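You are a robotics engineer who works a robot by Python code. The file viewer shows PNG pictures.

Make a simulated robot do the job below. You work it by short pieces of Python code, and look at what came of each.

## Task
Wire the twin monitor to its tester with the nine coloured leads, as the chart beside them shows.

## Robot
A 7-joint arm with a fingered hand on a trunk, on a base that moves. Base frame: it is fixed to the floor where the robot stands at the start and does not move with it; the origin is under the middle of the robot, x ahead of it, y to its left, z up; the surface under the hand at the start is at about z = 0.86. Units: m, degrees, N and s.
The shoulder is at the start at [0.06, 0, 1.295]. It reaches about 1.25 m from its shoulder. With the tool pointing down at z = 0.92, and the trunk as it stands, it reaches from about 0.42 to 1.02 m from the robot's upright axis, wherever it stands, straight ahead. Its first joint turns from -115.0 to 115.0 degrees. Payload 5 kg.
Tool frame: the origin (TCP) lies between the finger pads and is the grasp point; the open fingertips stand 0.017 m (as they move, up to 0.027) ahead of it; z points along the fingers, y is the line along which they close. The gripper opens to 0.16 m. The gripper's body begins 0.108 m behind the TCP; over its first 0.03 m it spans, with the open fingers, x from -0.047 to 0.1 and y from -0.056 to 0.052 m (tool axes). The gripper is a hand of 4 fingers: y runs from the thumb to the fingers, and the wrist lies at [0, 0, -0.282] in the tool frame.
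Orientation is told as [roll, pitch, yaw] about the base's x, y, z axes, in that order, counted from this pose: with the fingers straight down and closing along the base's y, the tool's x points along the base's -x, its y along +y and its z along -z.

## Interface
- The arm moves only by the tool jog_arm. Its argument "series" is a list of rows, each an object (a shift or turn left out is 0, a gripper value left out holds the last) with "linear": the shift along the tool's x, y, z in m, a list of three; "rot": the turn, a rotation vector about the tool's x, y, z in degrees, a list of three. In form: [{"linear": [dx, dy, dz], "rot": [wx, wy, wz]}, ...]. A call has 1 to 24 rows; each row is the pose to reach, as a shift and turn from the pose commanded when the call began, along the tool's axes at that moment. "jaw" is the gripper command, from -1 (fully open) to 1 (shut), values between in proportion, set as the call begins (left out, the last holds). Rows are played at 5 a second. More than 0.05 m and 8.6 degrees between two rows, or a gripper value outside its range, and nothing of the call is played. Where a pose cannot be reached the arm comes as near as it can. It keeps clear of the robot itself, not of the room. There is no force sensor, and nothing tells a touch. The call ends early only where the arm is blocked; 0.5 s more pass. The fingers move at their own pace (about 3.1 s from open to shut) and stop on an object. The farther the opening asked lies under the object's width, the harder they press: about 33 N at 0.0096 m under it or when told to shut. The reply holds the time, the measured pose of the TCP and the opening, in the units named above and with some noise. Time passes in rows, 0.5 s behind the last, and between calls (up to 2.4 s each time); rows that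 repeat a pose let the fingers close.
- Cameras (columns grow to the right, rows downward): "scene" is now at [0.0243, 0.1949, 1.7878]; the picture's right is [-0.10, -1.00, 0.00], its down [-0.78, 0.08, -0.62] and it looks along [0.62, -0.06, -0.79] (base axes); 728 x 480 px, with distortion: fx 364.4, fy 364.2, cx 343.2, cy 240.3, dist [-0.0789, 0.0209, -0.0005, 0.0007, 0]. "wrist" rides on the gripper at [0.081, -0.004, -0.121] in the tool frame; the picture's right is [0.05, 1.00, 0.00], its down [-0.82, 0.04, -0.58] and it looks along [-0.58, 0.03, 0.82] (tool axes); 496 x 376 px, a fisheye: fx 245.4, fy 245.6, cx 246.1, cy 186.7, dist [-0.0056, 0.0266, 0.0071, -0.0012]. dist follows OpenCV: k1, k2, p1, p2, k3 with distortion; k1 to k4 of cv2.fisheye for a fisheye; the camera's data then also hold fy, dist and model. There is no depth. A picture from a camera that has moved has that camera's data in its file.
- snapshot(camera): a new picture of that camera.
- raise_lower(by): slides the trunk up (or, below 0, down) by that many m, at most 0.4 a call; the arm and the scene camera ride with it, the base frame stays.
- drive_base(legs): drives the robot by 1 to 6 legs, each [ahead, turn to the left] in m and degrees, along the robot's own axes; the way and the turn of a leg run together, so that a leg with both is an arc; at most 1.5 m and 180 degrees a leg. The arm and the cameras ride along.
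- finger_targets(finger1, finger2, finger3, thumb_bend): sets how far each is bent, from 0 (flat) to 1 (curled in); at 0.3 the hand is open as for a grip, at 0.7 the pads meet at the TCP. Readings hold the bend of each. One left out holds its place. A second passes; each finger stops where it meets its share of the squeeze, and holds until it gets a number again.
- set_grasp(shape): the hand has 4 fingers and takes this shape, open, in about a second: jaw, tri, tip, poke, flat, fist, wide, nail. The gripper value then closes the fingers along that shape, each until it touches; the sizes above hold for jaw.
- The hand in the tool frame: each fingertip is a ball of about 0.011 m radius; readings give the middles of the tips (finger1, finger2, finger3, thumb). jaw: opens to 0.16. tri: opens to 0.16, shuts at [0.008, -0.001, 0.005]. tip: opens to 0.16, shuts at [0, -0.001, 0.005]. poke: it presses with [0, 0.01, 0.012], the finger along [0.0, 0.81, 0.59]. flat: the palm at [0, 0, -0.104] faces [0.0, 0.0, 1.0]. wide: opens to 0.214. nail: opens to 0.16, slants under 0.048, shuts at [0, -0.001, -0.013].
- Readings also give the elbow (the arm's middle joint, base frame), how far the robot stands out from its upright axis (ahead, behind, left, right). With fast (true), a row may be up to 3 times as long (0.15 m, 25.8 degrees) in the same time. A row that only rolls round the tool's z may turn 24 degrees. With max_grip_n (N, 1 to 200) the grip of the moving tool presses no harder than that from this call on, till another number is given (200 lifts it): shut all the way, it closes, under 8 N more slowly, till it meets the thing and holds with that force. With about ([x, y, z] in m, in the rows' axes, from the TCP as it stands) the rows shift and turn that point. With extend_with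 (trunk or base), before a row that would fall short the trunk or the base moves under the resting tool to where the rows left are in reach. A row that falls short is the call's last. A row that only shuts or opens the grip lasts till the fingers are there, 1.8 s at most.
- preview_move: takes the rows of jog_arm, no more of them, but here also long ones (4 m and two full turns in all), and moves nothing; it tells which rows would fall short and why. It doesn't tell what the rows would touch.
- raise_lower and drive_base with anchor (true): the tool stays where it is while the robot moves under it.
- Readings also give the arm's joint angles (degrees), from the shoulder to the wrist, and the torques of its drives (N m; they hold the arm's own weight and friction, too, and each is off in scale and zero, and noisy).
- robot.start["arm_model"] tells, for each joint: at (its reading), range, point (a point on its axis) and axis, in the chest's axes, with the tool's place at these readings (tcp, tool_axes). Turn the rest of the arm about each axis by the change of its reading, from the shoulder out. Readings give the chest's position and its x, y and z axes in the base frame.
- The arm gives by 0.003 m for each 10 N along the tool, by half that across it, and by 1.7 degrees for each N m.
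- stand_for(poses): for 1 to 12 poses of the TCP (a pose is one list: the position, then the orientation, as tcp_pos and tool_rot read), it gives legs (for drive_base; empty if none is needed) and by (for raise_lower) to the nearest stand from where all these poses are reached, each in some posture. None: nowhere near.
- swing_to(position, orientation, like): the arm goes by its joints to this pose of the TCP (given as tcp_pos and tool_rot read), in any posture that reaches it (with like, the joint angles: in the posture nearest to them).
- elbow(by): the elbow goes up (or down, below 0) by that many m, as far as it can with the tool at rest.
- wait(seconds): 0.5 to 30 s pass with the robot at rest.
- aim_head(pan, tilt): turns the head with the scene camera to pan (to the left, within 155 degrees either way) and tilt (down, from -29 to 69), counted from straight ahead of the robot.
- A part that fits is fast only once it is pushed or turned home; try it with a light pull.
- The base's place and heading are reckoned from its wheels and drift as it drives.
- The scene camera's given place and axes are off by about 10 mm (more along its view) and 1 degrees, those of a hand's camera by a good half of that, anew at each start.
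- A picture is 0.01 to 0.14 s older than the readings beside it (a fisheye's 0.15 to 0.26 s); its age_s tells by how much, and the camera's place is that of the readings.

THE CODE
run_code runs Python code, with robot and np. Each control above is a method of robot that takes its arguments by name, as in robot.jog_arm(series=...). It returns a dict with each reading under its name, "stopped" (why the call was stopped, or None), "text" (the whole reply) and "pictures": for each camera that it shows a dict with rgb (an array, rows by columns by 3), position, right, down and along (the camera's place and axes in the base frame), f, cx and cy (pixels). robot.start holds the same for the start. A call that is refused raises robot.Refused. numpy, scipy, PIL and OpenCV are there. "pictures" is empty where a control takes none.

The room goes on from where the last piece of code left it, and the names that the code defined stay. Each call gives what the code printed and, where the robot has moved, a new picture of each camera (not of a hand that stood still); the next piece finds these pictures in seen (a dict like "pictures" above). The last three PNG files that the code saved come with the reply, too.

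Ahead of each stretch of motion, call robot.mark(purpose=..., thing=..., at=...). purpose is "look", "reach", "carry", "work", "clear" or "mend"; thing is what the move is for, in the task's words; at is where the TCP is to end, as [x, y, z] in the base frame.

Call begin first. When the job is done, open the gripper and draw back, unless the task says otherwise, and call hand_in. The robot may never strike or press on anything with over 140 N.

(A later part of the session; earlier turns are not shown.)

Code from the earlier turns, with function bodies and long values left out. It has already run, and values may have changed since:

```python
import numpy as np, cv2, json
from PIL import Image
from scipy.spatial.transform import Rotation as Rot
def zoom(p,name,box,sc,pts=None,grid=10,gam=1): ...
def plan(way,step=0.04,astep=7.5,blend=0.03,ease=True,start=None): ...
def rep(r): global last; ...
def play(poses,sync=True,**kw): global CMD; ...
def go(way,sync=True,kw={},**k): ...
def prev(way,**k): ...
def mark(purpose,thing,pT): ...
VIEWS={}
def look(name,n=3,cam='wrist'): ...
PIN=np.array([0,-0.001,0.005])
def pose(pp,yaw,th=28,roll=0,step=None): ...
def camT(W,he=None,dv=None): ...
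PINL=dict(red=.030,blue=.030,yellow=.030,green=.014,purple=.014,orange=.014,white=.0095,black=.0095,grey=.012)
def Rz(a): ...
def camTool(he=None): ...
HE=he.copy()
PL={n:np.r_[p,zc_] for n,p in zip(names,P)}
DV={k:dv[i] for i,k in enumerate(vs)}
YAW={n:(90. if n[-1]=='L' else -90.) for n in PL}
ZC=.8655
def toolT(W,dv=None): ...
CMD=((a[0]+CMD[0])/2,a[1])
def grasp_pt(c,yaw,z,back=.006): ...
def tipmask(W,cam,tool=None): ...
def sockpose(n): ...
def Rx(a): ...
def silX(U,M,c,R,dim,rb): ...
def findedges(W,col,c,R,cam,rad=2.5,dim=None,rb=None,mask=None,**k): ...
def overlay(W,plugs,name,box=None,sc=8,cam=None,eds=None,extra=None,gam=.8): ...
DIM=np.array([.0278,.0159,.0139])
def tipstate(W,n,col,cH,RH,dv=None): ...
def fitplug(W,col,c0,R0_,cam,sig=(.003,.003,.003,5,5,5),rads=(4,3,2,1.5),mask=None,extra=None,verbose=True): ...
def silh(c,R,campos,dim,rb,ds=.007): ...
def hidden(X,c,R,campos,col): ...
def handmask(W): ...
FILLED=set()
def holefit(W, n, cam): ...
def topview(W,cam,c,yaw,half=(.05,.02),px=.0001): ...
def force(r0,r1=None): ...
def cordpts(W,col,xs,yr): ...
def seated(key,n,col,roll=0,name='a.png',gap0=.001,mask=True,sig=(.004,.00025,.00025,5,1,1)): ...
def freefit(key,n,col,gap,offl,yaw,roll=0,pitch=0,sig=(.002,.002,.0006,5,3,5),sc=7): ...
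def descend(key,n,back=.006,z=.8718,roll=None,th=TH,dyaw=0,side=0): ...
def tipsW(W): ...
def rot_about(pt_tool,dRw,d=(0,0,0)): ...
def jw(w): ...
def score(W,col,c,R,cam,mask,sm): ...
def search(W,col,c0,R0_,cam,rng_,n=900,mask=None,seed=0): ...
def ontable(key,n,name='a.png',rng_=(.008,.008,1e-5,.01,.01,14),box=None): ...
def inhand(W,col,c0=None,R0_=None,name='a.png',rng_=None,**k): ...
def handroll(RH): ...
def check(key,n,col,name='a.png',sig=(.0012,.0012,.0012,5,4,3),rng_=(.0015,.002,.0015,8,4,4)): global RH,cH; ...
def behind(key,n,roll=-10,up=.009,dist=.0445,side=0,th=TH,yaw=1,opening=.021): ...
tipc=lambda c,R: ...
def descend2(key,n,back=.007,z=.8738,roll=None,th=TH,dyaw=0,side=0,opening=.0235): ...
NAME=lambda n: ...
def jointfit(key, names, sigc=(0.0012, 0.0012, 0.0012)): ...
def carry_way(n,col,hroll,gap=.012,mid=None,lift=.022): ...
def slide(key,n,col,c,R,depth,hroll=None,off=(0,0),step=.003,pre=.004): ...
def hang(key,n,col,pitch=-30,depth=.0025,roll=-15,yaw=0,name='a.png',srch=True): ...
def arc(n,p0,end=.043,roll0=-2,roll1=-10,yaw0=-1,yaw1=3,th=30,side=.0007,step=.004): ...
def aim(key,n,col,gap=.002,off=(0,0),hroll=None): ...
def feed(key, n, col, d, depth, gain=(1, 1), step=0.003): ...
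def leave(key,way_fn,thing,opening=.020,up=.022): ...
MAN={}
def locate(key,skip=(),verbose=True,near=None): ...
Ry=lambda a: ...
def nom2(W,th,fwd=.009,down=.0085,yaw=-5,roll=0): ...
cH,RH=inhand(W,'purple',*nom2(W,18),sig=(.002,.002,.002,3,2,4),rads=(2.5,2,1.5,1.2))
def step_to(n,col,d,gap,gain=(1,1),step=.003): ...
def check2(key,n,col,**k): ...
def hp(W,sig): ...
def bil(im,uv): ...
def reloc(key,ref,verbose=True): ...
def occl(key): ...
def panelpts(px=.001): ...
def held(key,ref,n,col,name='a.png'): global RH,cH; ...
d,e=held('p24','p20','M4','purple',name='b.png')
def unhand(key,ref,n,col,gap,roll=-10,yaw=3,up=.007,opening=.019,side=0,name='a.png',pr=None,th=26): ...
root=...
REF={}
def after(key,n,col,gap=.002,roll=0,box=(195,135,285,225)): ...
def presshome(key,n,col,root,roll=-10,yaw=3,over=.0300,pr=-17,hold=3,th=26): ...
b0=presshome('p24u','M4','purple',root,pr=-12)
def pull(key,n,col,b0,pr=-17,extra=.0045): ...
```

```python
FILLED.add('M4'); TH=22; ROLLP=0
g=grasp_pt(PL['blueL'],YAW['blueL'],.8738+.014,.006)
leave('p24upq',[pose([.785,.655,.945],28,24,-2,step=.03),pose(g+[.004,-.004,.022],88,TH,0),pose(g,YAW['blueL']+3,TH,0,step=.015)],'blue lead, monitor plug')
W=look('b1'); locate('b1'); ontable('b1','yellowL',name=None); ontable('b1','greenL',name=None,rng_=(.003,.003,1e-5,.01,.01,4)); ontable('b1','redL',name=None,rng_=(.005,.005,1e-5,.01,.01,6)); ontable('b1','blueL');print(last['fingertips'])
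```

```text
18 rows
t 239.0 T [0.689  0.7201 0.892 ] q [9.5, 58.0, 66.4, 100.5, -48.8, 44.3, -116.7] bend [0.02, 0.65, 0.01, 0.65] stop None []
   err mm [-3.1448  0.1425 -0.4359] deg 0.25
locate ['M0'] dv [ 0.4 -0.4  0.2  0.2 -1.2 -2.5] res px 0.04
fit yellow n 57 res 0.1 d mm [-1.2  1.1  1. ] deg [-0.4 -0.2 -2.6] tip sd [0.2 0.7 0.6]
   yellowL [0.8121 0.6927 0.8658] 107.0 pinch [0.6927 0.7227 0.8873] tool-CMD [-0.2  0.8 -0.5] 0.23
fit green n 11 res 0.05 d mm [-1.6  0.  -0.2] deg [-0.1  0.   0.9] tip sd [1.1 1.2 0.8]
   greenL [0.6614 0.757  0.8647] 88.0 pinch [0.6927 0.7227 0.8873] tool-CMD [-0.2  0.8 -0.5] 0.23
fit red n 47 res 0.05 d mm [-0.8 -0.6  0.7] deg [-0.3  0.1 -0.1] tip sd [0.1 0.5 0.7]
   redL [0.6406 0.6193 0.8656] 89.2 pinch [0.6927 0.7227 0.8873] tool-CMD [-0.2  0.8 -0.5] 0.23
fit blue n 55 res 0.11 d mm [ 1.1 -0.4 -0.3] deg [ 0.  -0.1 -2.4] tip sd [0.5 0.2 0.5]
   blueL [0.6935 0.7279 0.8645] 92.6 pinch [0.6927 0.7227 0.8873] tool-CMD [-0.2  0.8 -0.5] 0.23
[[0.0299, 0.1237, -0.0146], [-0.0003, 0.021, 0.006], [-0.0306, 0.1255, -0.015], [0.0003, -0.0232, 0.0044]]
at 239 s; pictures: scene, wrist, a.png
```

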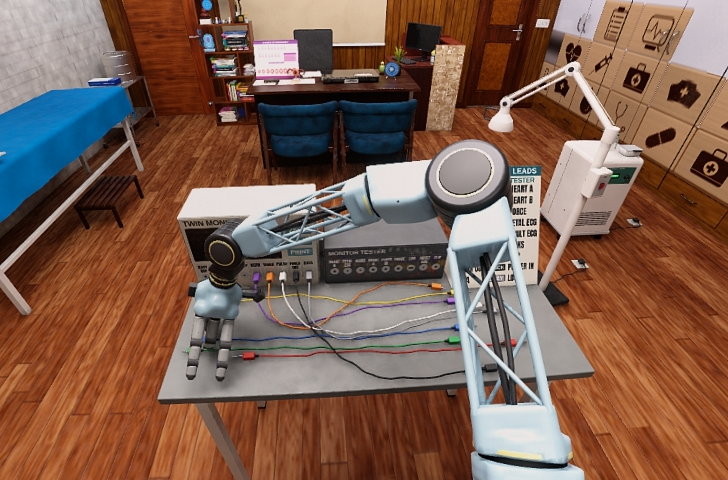

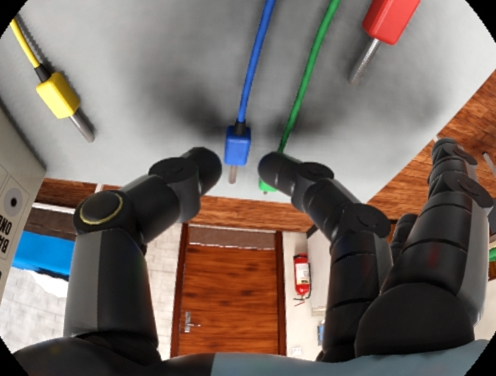

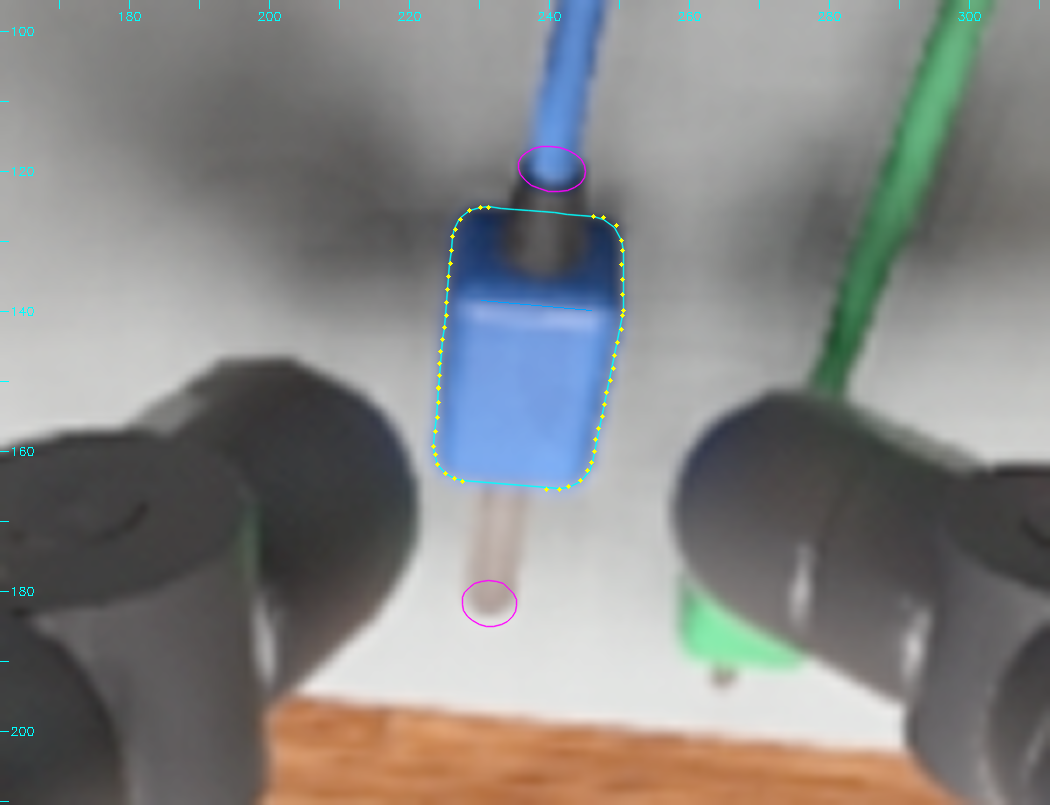

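```python
PL['greenL']=np.array([.6615,.7548,ZC]); YAW['greenL']=88.4
def down(key,n,back=.0065,dyaw=3,z=.8725,opening=.0225,th=22,roll=0,side=0,known=None):
    descend2(key,n,dyaw=dyaw,back=back,z=z,opening=opening,th=th,roll=roll,side=side)
    k=key+'d'; W=look(k); DV[k]=np.zeros(6); c,R=ontable(k,n,rng_=(.0025,.0025,1e-5,.01,.01,3)); a=toolT(W,DV[k])
    rel=Rz(YAW[n]).T@(c-a[0]-a[1]@PIN); print('   plug from pinch (fwd,left,up)',(rel*1000).round(1),'bend',last['bend']); return rel
def grip(key,n,rel,back=.0065,dz=0,force_n=6,th=22,yaw=-3,rows_=4):
    global cH,RH
    mv=Rz(YAW[n])@np.array([rel[0]-back,rel[1],0])+[0,0,dz]; b0=last
    play([(CMD[0]+mv,CMD[1])]*rows_,sync=False,jaw=jw(.006),max_grip_n=force_n); force(b0)
    W=look(key); cH,RH=inhand(W,n[:-1],*nom2(W,th,fwd=back,yaw=yaw),sig=(.002,.002,.002,3,2,4),rads=(2.5,2,1.5,1.2))
rel=down('b1','blueL')
```

```text
t 240.1 T [0.6921 0.72   0.8793] q [9.0, 57.9, 64.8, 101.1, -49.5, 42.4, -114.5] bend [0.02, 0.64, 0.01, 0.64] stop None []
   err mm [-0.8179  0.5234  2.1641] deg 0.34
   force on hand (u,v,z) N [-0.3 -0.3  4.4]
fit blue n 58 res 0.08 d mm [ 0.5 -0.1  0.3] deg [-0.6 -0.7 -1.4] tip sd [0.5 0.2 0.4]
   blueL [0.6935 0.7284 0.8652] 91.5 pinch [0.6943 0.7213 0.8746] tool-CMD [ 0.5 -0.2  2.1] 0.35
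   plug from pinch (fwd,left,up) [ 7.1  0.6 -9.4] bend [0.02, 0.64, 0.01, 0.64]
at 240 s; pictures: scene, wrist, a.png
```

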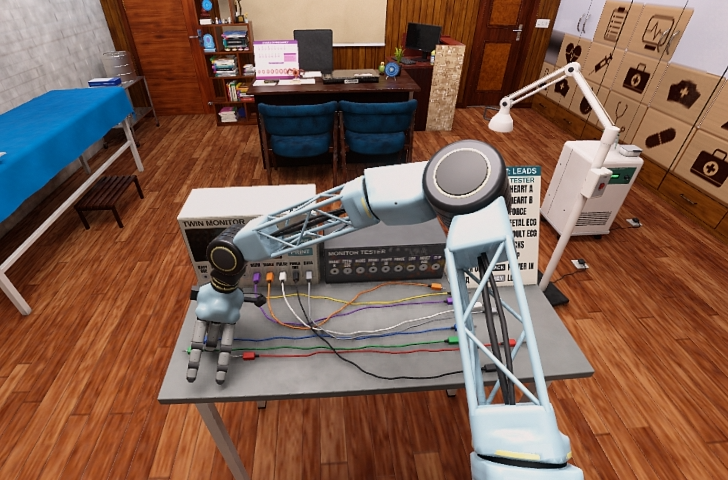

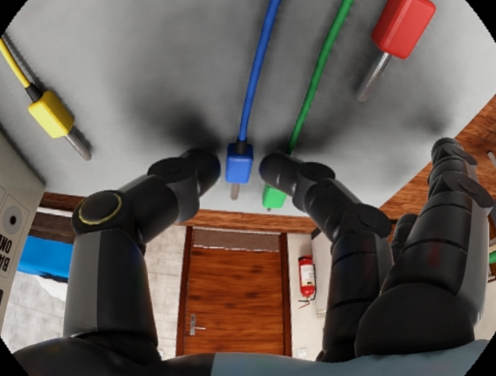

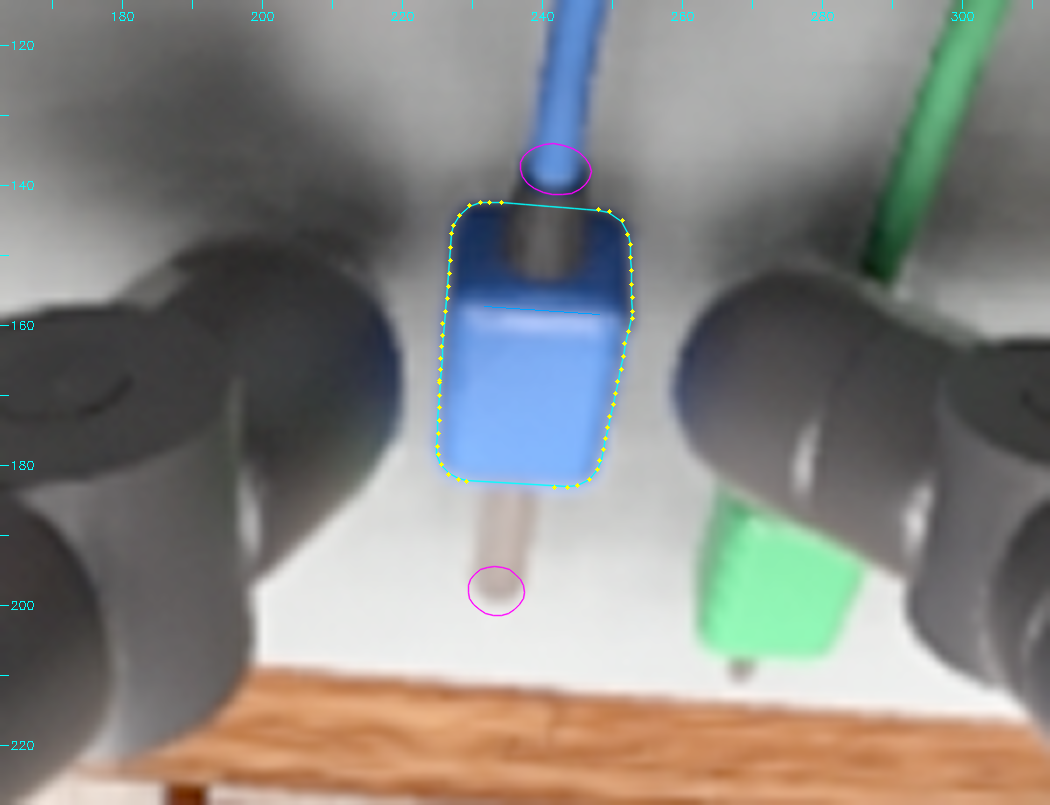

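```python
grip('b2','blueL',rel,dz=-.0003)
```

```text
t 242.4 T [0.6921 0.7201 0.8808] q [9.2, 58.1, 65.0, 101.1, -49.1, 42.5, -114.4] bend [0.19, 0.68, 0.27, 0.66] stop None []
   err mm [-0.2206 -0.0165  3.9641] deg 0.48
   force on hand (u,v,z) N [-2.3 -2.3  1.2]
fit blue n 27 res 0.1 d mm [-0.7 -0.7  0.4] deg [ 1.  -0.1 -1.2] tip sd [1.  0.5 0.6]
  centre from pinch (plug axes) mm [ 6.   0.3 -8.2] rpy in hand [ 1.6 -8.1 -4.2] tip dist 34.4
at 242 s; pictures: scene, wrist, a.png
```

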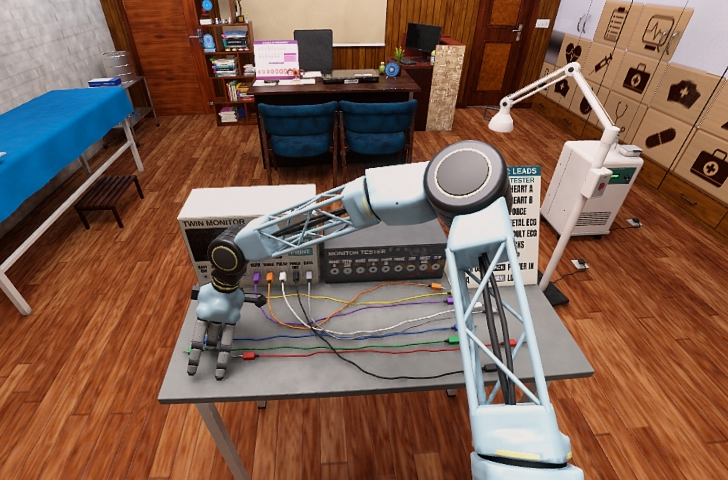

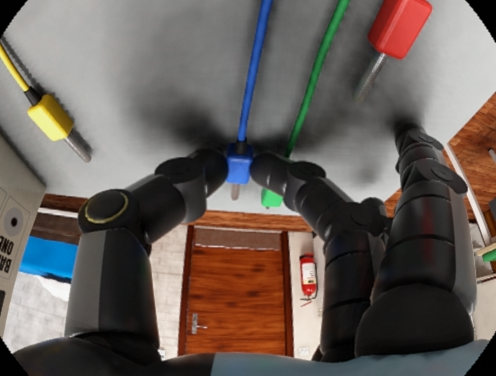

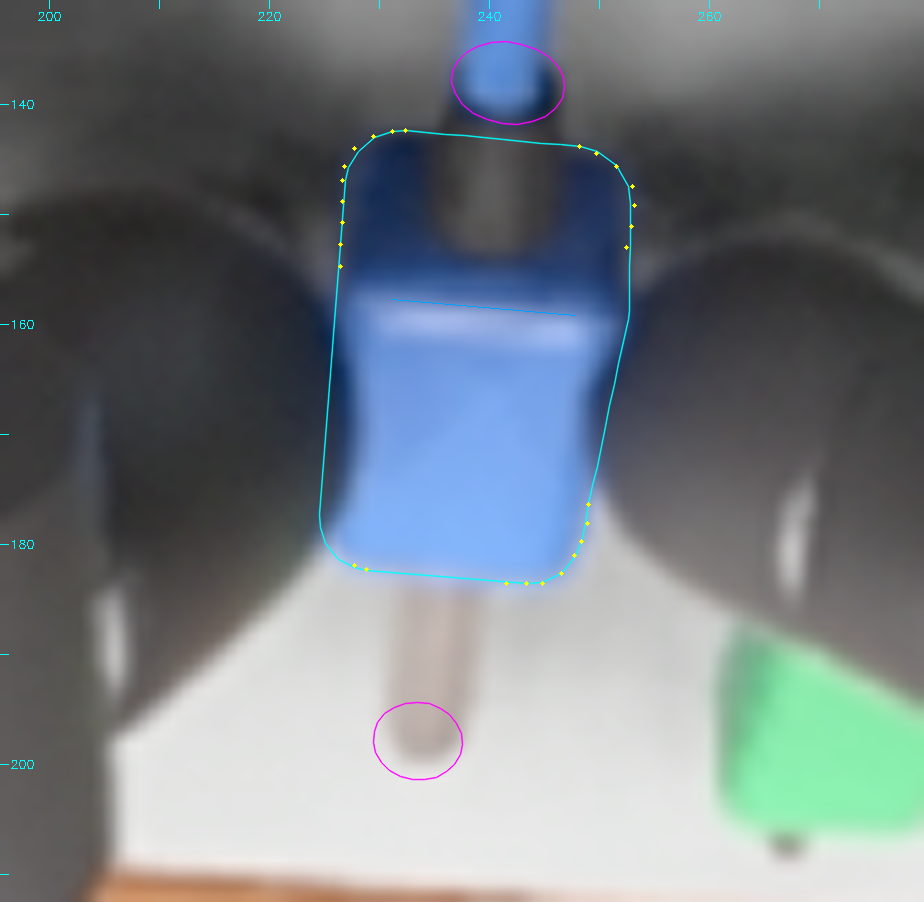

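```python
def first(key,n,col,manual=None):
    global cH,RH
    if key not in VIEWS or manual is None: W=look(key)
    W=VIEWS[key]
    if manual is not None: MAN[key]=manual
    locate(key); REF[n]=key; a=toolT(W,DV[key])
    cH,RH=inhand(W,col,cH,RH,sig=(.0012,.0012,.0012,4,4,3),name=None,rng_=(.0015,.002,.0015,6,5,4),rads=(2.5,2,1.5)); d,e=tipstate(W,n,col,cH,RH,DV[key]); print('   tool-CMD',((a[0]-CMD[0])*1000).round(1))
    overlay(W,[(col,cH,RH)],'a.png',(200,125,290,225),9,camTool(),[findedges(W,col,cH,RH,camTool(),1.5,mask=tipmask(W,None))],extra=(camT(W,HE,DV[key]),[n]),gam=.6); return d,e
way=carry_way('M1','blue',0,gap=.007,lift=.028,mid=[(np.array([.755,.738,.926]),35)])
prev(way); mark('carry','blue lead, monitor plug',way[-1][0])
go(way,sync=False)
d,e=first('b3','M1','blue')
```

```text
20 rows
every row is in reach
fingertips at the last pose, as now bent (base frame): [[1.063, 0.413, 0.915], [1.058, 0.32, 0.92], [1.112, 0.383, 0.934], [1.044, 0.288, 0.921]]
t 247.6 T [0.8152 0.7297 0.9256] q [-21.6, 43.0, 27.4, 88.0, -47.4, 43.0, -20.7] bend [0.15, 0.67, 0.15, 0.67] stop None []
   err mm [-1.6727  0.7287  1.9062] deg 0.37
locate ['M0', 'M1'] dv [ 0.  -0.  -0.6  0.2  1.9 -0.6] res px 0.21
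fit blue n 31 res 0.09 d mm [ 1.  -0.3 -0.1] deg [-1.4  2.2 -1.6] tip sd [0.6 0.4 0.6]
  centre from pinch (plug axes) mm [ 6.6  0.7 -9.6] rpy in hand [  1.7 -10.5  -2.7] tip dist 35.1
tip - socket (in,left,up) mm [-7.1  1.9  1.6] roll,pitch,yaw [ 2.2 -2.   1.6] body gap 37.1
   tool-CMD [-1.2 -0.5  1.2]
at 248 s; pictures: scene, wrist, a.png
```

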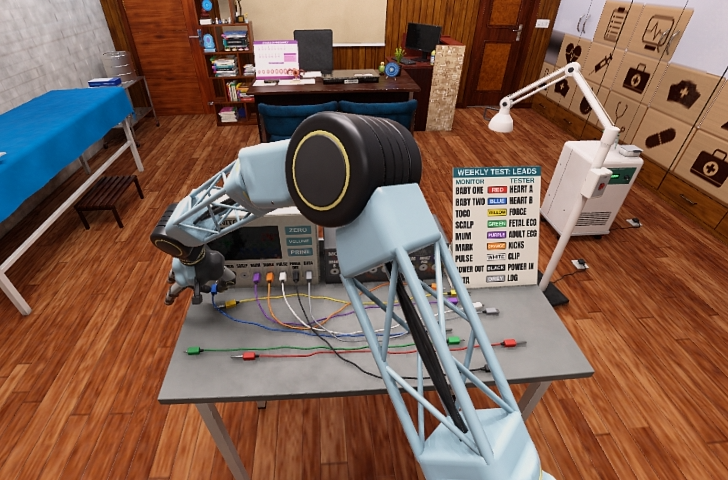

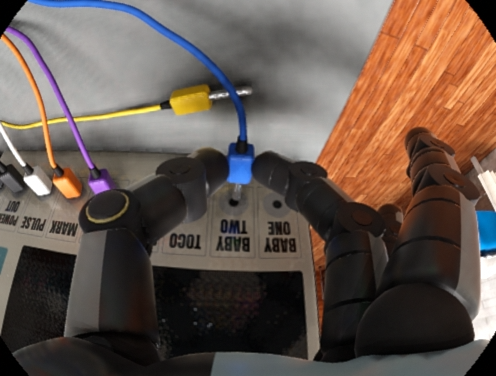

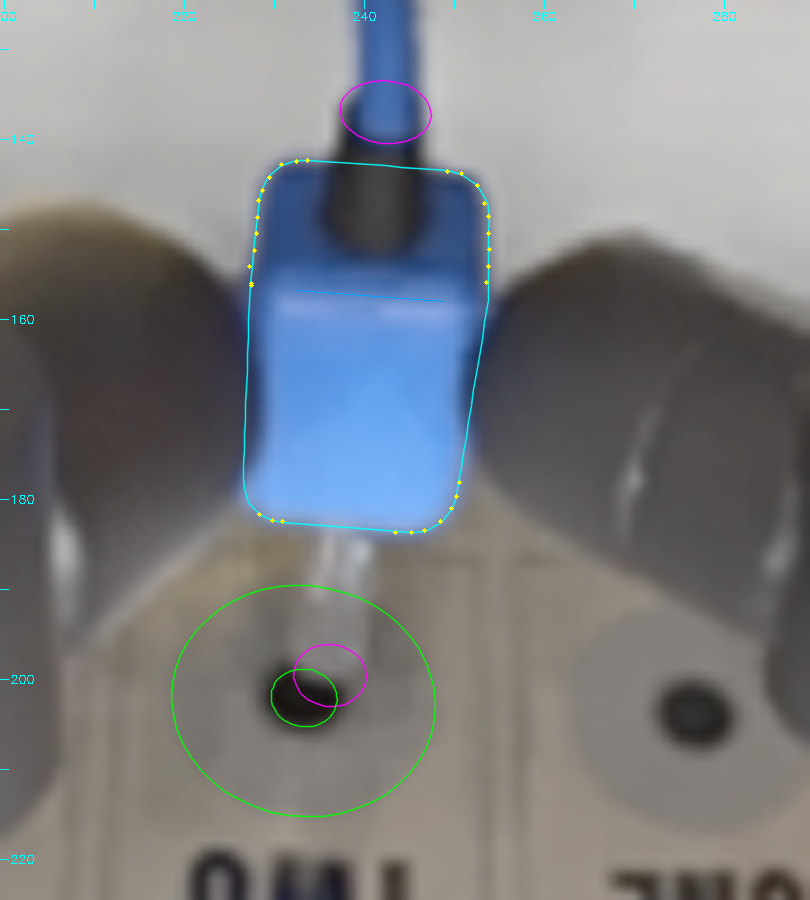

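```python
MAN['b3']={'M1':(233.0,202.0)}; locate('b3')
rl=aim('b3','M1','blue',gap=.002)
d,e=held('b4','b3','M1','blue')
W=VIEWS['b4']; zoom(W,'b.png',(215,178,260,218),16,gam=.7);
```

```text
locate ['M1', 'M0'] dv [ 0.  -0.  -0.6 -0.2  1.7 -0.4] res px 0.16
t 249.0 T [0.8222 0.7271 0.9252] q [-20.9, 44.1, 28.1, 85.8, -45.4, 45.2, -21.8] bend [0.15, 0.67, 0.15, 0.67] stop None []
   err mm [ 1.0071 -0.9237  0.0588] deg 0.4
   force on hand (u,v,z) N [ 1.2 -0.1 -1.8]
reloc b4 on b3 n 2500 corr 0.97 dv [-1.7  2.   0.3 -1.1  1.5  0.6]
fit blue n 31 res 0.08 d mm [ 0.2  0.  -0.1] deg [ 0.  -0.2 -0. ] tip sd [0.5 0.4 0.6]
  centre from pinch (plug axes) mm [ 6.8  0.7 -9.7] rpy in hand [  1.7 -10.7  -2.7] tip dist 35.1
tip - socket (in,left,up) mm [-2.9  0.   0.3] roll,pitch,yaw [ 2.3 -0.5 -0.2] body gap 32.9
   tool-CMD [-1.1  0.2 -0. ]
at 249 s; pictures: scene, wrist, a.png, b.png
```

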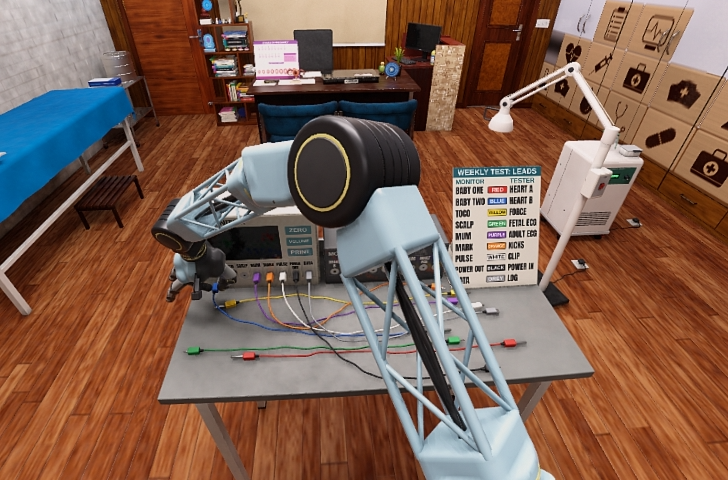

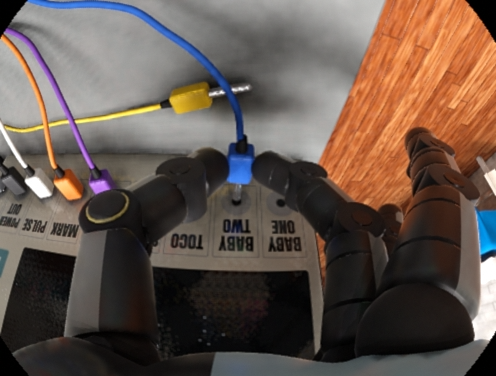

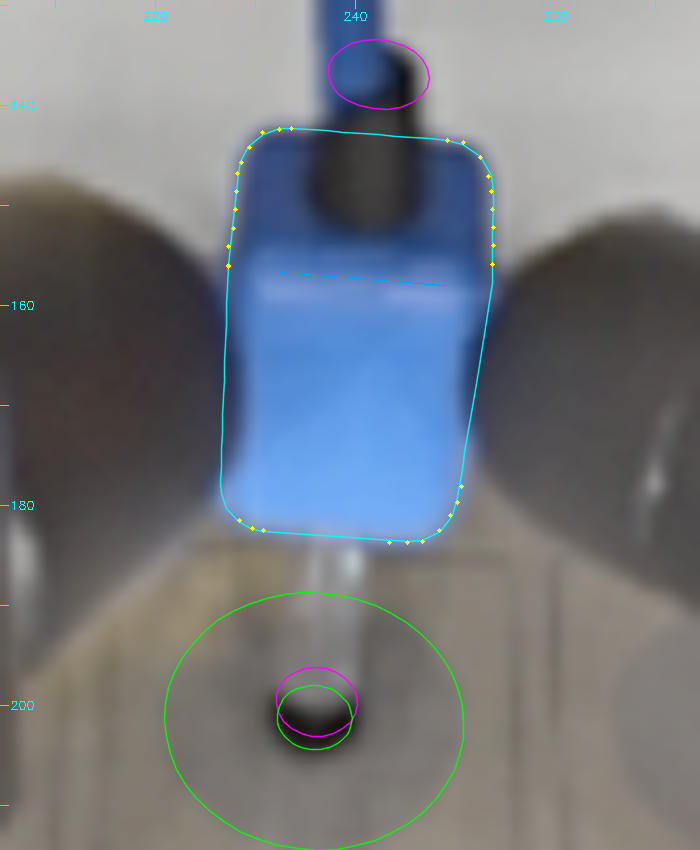

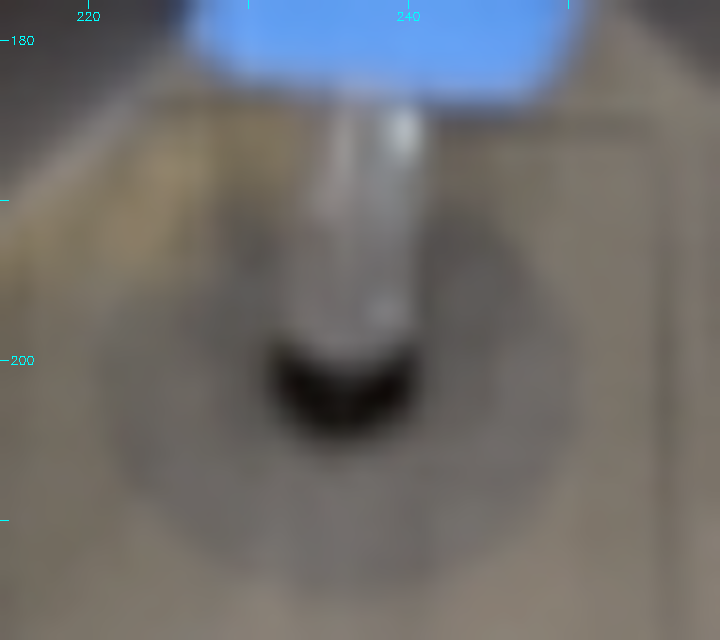

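```python
def enter(key,n,col,d,depth,lat=(0,0),step=.003,b=None):
    s,Rs_=sockpose(n); l=Rs_@np.array([0,lat[0],lat[1]]); b0=b or last
    way=[(CMD[0]+l+Rs_[:,0]*min(.001,max(0,-d[0]-.001)),CMD[1],.002),(CMD[0]+l+Rs_[:,0]*(depth-d[0]),CMD[1],step)]
    mark('carry',col+' lead, '+('monitor' if n[0]=='M' else 'tester')+' plug',way[-1][0])
    go(way,sync=False,ease=False); force(b0); return (b0,)+held(key,REF[n],n,col)
b0,d,e=enter('b5','M1','blue',d,.005,lat=(0,-.0002))
```

```text
t 250.0 T [0.8282 0.7274 0.9248] q [-20.8, 44.8, 28.2, 84.6, -45.2, 45.6, -22.5] bend [0.15, 0.67, 0.15, 0.67] stop None []
   err mm [-0.8154 -0.5029 -0.1412] deg 0.4
   force on hand (u,v,z) N [-1.5  0.7  1.1]
reloc b5 on b3 n 2500 corr 0.97 dv [-2.4  0.1  0.5 -0.3 -1.3 -0.6]
fit blue n 31 res 0.07 d mm [ 0.3  0.  -0. ] deg [-0.6 -1.5  0.4] tip sd [0.5 0.4 0.6]
  centre from pinch (plug axes) mm [ 6.8  0.8 -9.9] rpy in hand [  1.  -12.2  -2.4] tip dist 35.1
tip - socket (in,left,up) mm [ 5.1 -0.2  1.2] roll,pitch,yaw [ 1.6 -2.1  0.1] body gap 24.9
   tool-CMD [-1.3 -0.2 -0.2]
at 250 s; pictures: scene, wrist, a.png
```

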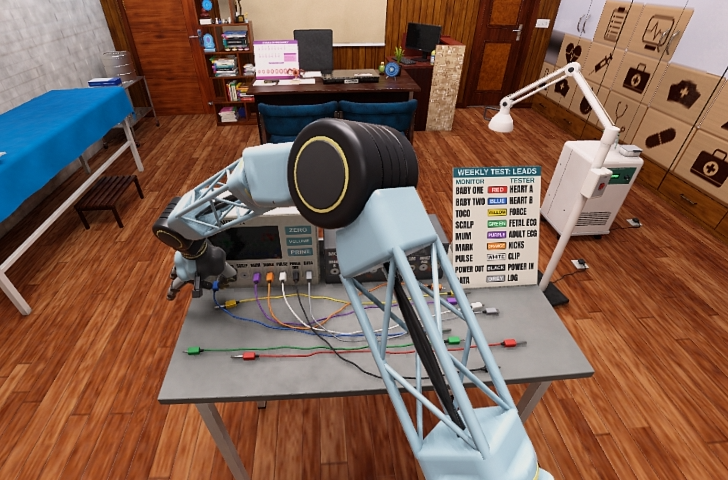

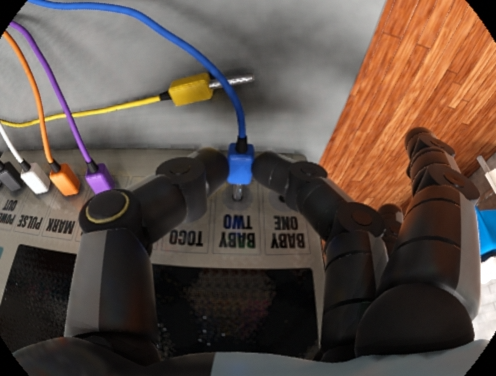

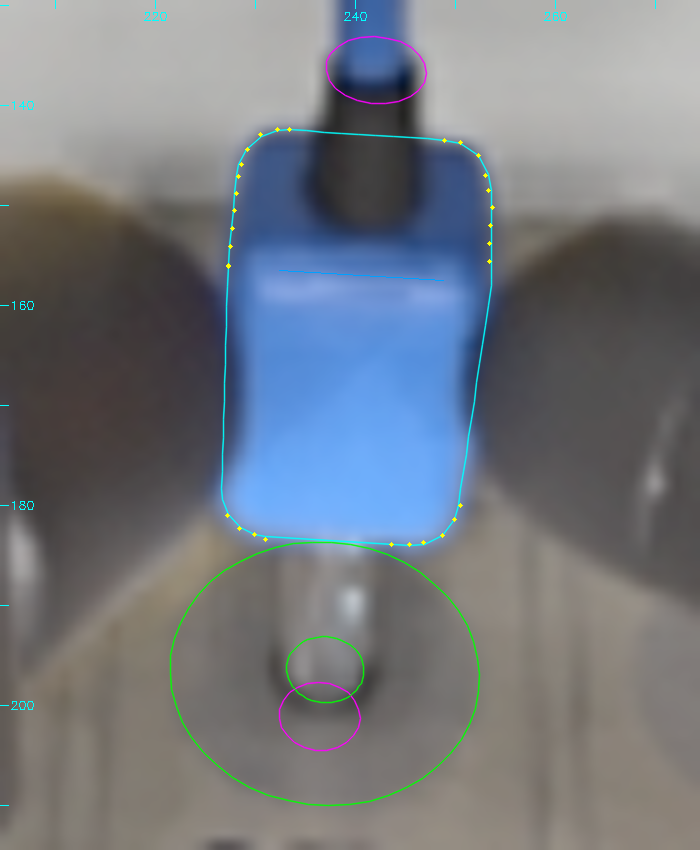

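```python
b0,d,e=enter('b6','M1','blue',d,.020,lat=(0.0001,.0011),b=b0,step=.004)
```

```text
t 251.4 T [0.8437 0.7254 0.9271] q [-20.3, 45.8, 28.4, 82.4, -44.7, 46.4, -24.3] bend [0.15, 0.68, 0.15, 0.67] stop None []
   err mm [-0.2759 -2.472   1.0588] deg 0.4
   force on hand (u,v,z) N [-3.1  1.6  1.4]
reloc b6 on b3 n 2500 corr 0.97 dv [-0.1  0.6  1.  -1.5 -1.8 -1.9]
fit blue n 22 res 0.48 d mm [-1.6 -0.2 -0.6] deg [-0.4 -0.3 -0.3] tip sd [0.5 1.4 1.3]
  centre from pinch (plug axes) mm [  5.9   0.6 -11.2] rpy in hand [  0.6 -12.5  -2.7] tip dist 33.8
tip - socket (in,left,up) mm [19.  -1.8  3. ] roll,pitch,yaw [ 1.2 -2.4 -0.2] body gap 11.0
   tool-CMD [-0.8 -1.5  1.1]
at 251 s; pictures: scene, wrist, a.png
```

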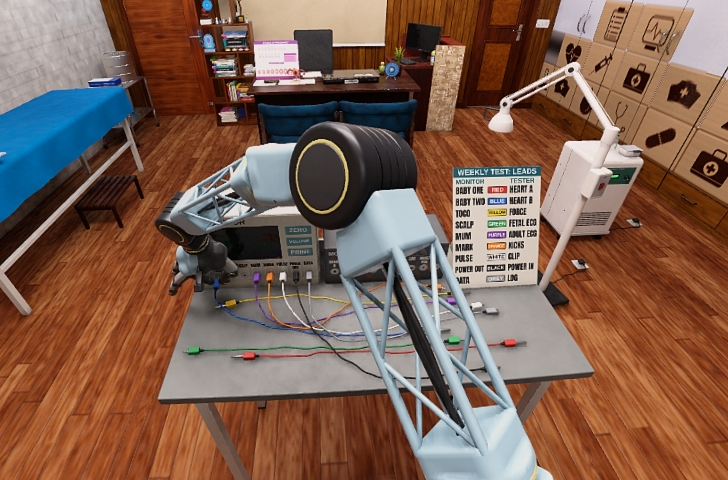

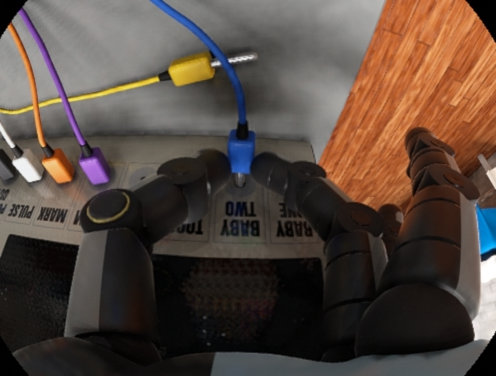

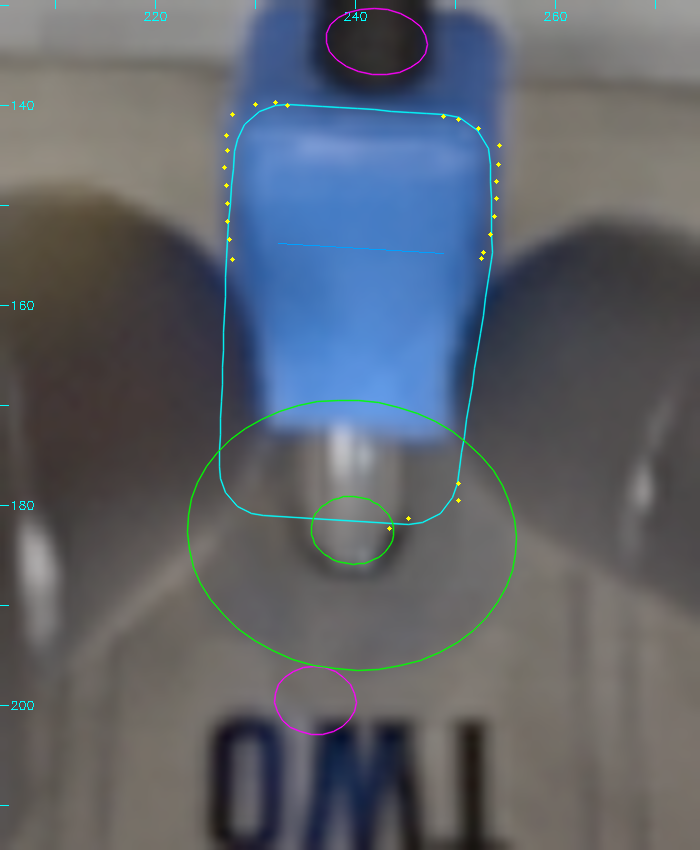

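```python
xh,root=hang('b6','M1','blue',pitch=-4,depth=.009,roll=1)
```

```text
hang: pin in 12.2 mm, roll 5.6 pitch -3.1 yaw 2.1 off [0.  0.6] cord root - socket [-54.5  -1.4  -2.4] n 37
at 251 s; pictures: a.png
```

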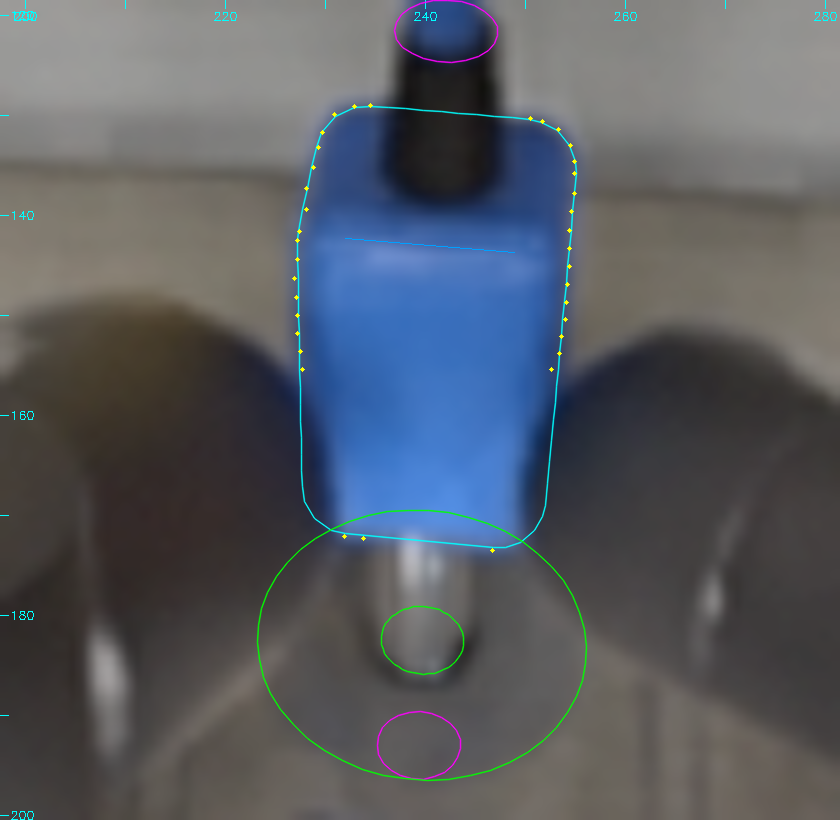

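```python
xh,root=unhand('b6','b3','M1','blue',.030-xh[0],roll=0,yaw=3,pr=3,th=24,opening=.020)
```

```text
t 254.2 T [0.816  0.7281 0.9221] q [-24.3, 42.5, 24.4, 89.1, -49.9, 41.9, -17.0] bend [0.02, 0.65, 0.01, 0.65] stop None []
   err mm [ 1.032  -1.133   0.3465] deg 0.28
reloc b6u on b3 n 2500 corr 0.96 dv [-0.5 -1.   0.6 -1.  -0.3 -0.3]
pinch-socket [-58.4  -1.3   5.9] tool-CMD [-0.1 -1.5 -0.4]
  hang: pin in 10.8 mm, roll 4.8 pitch -0.7 yaw 1.2 off [-0.3  0.6] cord root - socket [-56.   -0.8  -0.1] n 51
at 254 s; pictures: scene, wrist, a.png
```

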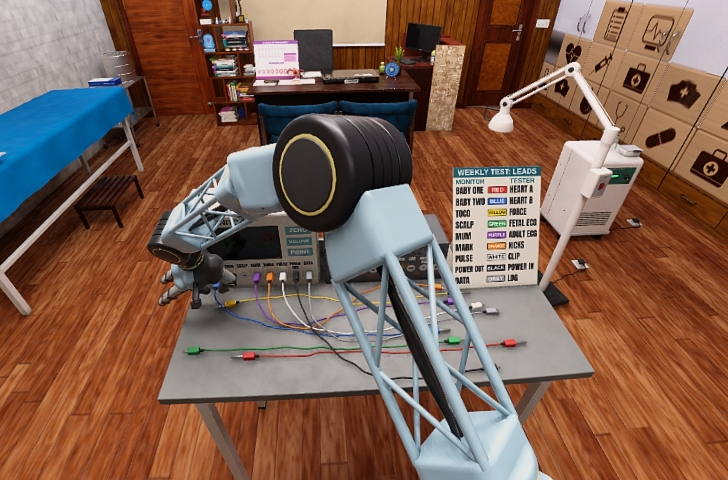

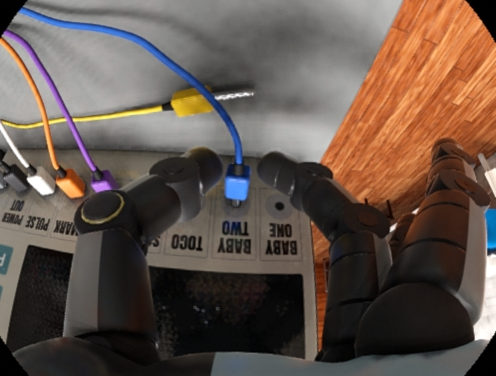

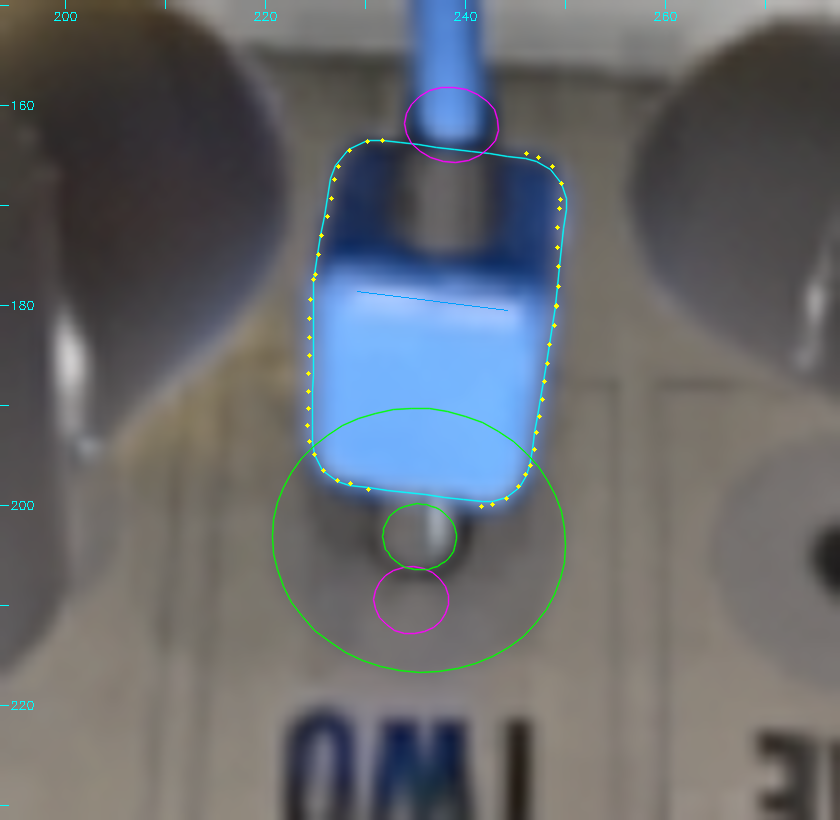

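```python
def presshome(key,n,col,root,roll=-10,yaw=3,over=.0300,pr=-17,hold=3,th=26,gap=0):
    s,Rs_=sockpose(n); a=toolT(VIEWS[key],DV[key]); dfl=(a[0]-CMD[0])*.7; nm=col+' lead, '+('monitor' if n[0]=='M' else 'tester')+' plug'
    q=root+[-.0012,.0005,-.0005]-dfl*[.5,1,1]; w=pose(q,yaw,th,roll,step=.004); b0=last
    mark('reach',nm,w[0]); po=plan([w],ease=False); play(po+[po[-1]]*max(0,hold+2-len(po)),sync=False,jaw=jw(.002),max_grip_n=6); force(b0)
    d=s+[-over,.0008,-.0008]-dfl*[0,1,1]
    mid=np.r_[q[0]+.002,d[1],d[2]]
    mark('work',nm,pose(d,yaw,th,roll)[0]); go([pose(mid,yaw,th,roll,step=.003),pose(d,yaw,th,roll,step=.0035)],sync=False,kw=dict(max_grip_n=12)); force(b0)
    im=after(key+'p',n,col,gap=gap,roll=pr); Image.fromarray(im).save('a.png'); return b0
root[2]-=.001
b0=presshome('b6u','M1','blue',root,roll=0,pr=4,th=24,over=.044,gap=.010)
```

```text
t 255.7 T [0.8154 0.7285 0.9147] q [-24.6, 43.0, 24.0, 89.0, -50.2, 41.5, -16.6] bend [0.09, 0.7, 0.08, 0.69] stop None []
   err mm [-0.7885 -1.2449  0.5435] deg 0.45
   force on hand (u,v,z) N [-0.9 -0.8 -0.2]
t 257.2 T [0.8251 0.7307 0.9158] q [-24.2, 43.8, 24.3, 87.3, -49.5, 42.3, -18.0] bend [0.27, 0.7, 0.27, 0.69] stop None []
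   err mm [-4.2289 -0.1869  0.8307] deg 0.49
   force on hand (u,v,z) N [-11.5  -5.3   1.4]
   tool-CMD [-4.8 -1.2 -0.3] pinch-socket [-48.8   0.6  -0.9] tips 24.5
   b6up front face (in,left,up) [-10.6   0.4   0.3] rpy [ 5.6 -0.1 -2.1]
at 257 s; pictures: scene, wrist, a.png
```

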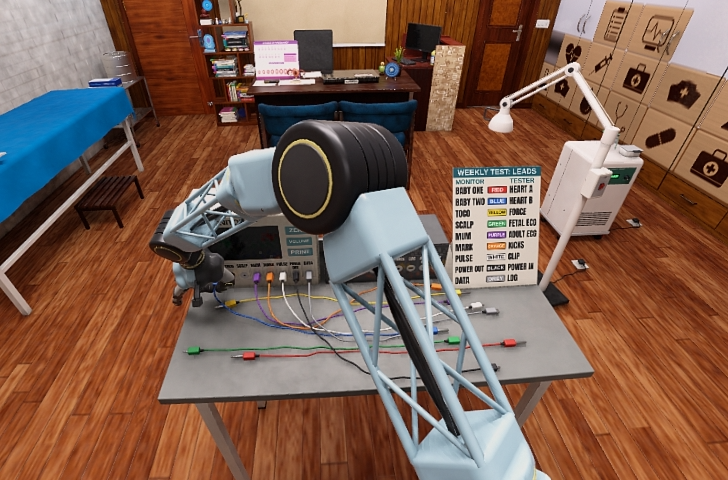

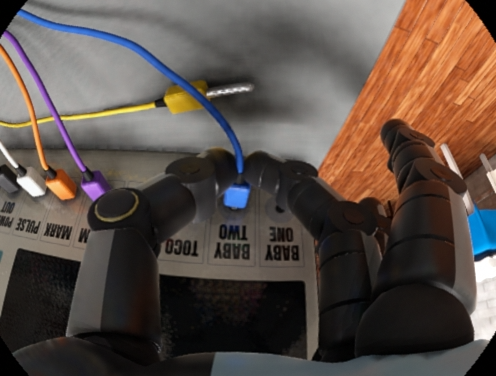

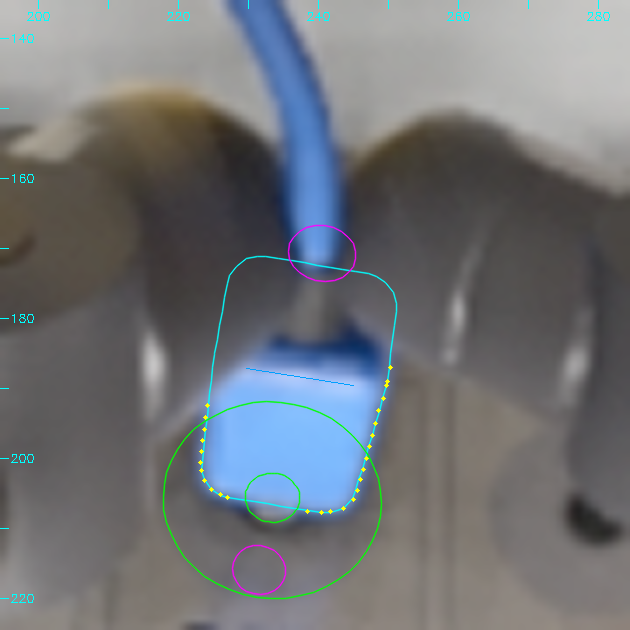

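```python
way=[(CMD[0]+[.003,-.0011,0.0004],CMD[1],.003),(CMD[0]+[.0155,-.0013,0.0006],CMD[1],.0035)]
mark('work','blue lead, monitor plug',way[-1][0]); go(way,sync=False); force(b0)
im=after('b7','M1','blue',gap=0,roll=5); Image.fromarray(im).save('a.png')
```

```text
t 258.8 T [0.8381 0.7288 0.9156] q [-23.7, 44.9, 24.5, 85.4, -49.0, 43.1, -19.5] bend [0.27, 0.7, 0.27, 0.69] stop None []
   err mm [-6.748  -0.7832  0.0307] deg 0.61
   force on hand (u,v,z) N [-23.7 -11.1   3.4]
   tool-CMD [-8.9 -0.2 -0.4] pinch-socket [-37.5   0.3  -0.4] tips 24.5
   b7 front face (in,left,up) [0.5 0.1 0.2] rpy [ 2.7  0.  -1.8]
at 259 s; pictures: scene, wrist, a.png
```

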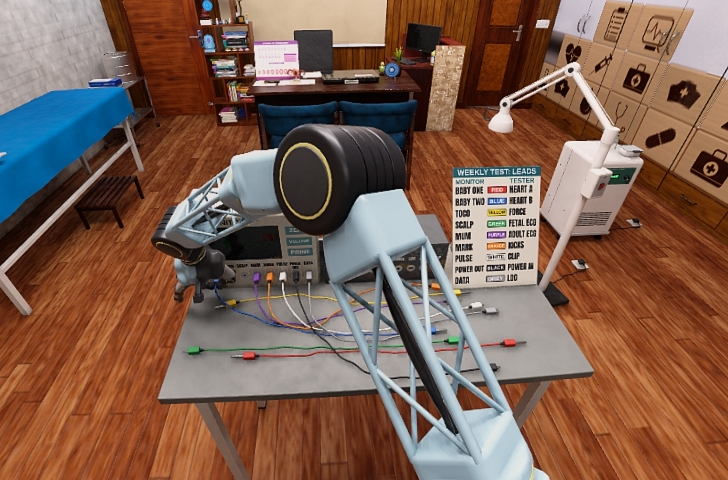

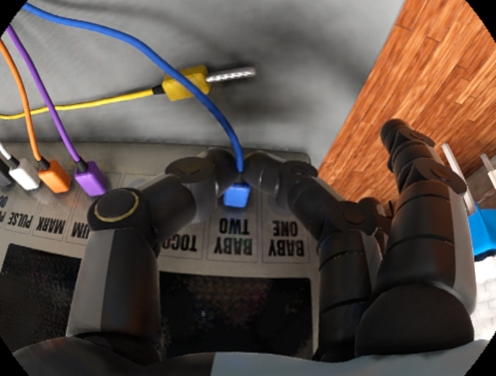

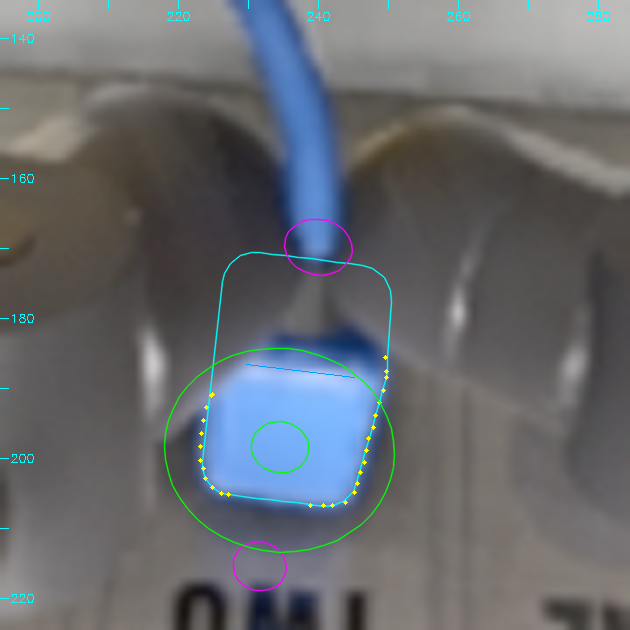

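```python
pull('b7','M1','blue',b0,pr=3)
```

```text
t 259.9 T [0.8343 0.7282 0.9157] q [-24.1, 44.1, 24.0, 86.6, -49.5, 42.1, -18.5] bend [0.28, 0.7, 0.27, 0.7] stop None []
   err mm [ 2.8786 -1.3832  0.1307] deg 0.6
   force on hand (u,v,z) N [ 5.5  0.2 -2.2]
   tool-CMD [ 2.7 -1.6 -0.2] pinch-socket [-39.3  -1.1  -0.1] tips 24.5
   b7q front face (in,left,up) [ 1.  -0.5  0.2] rpy [ 0.2 -0.2 -1.3]
at 260 s; pictures: scene, wrist, a.png
```

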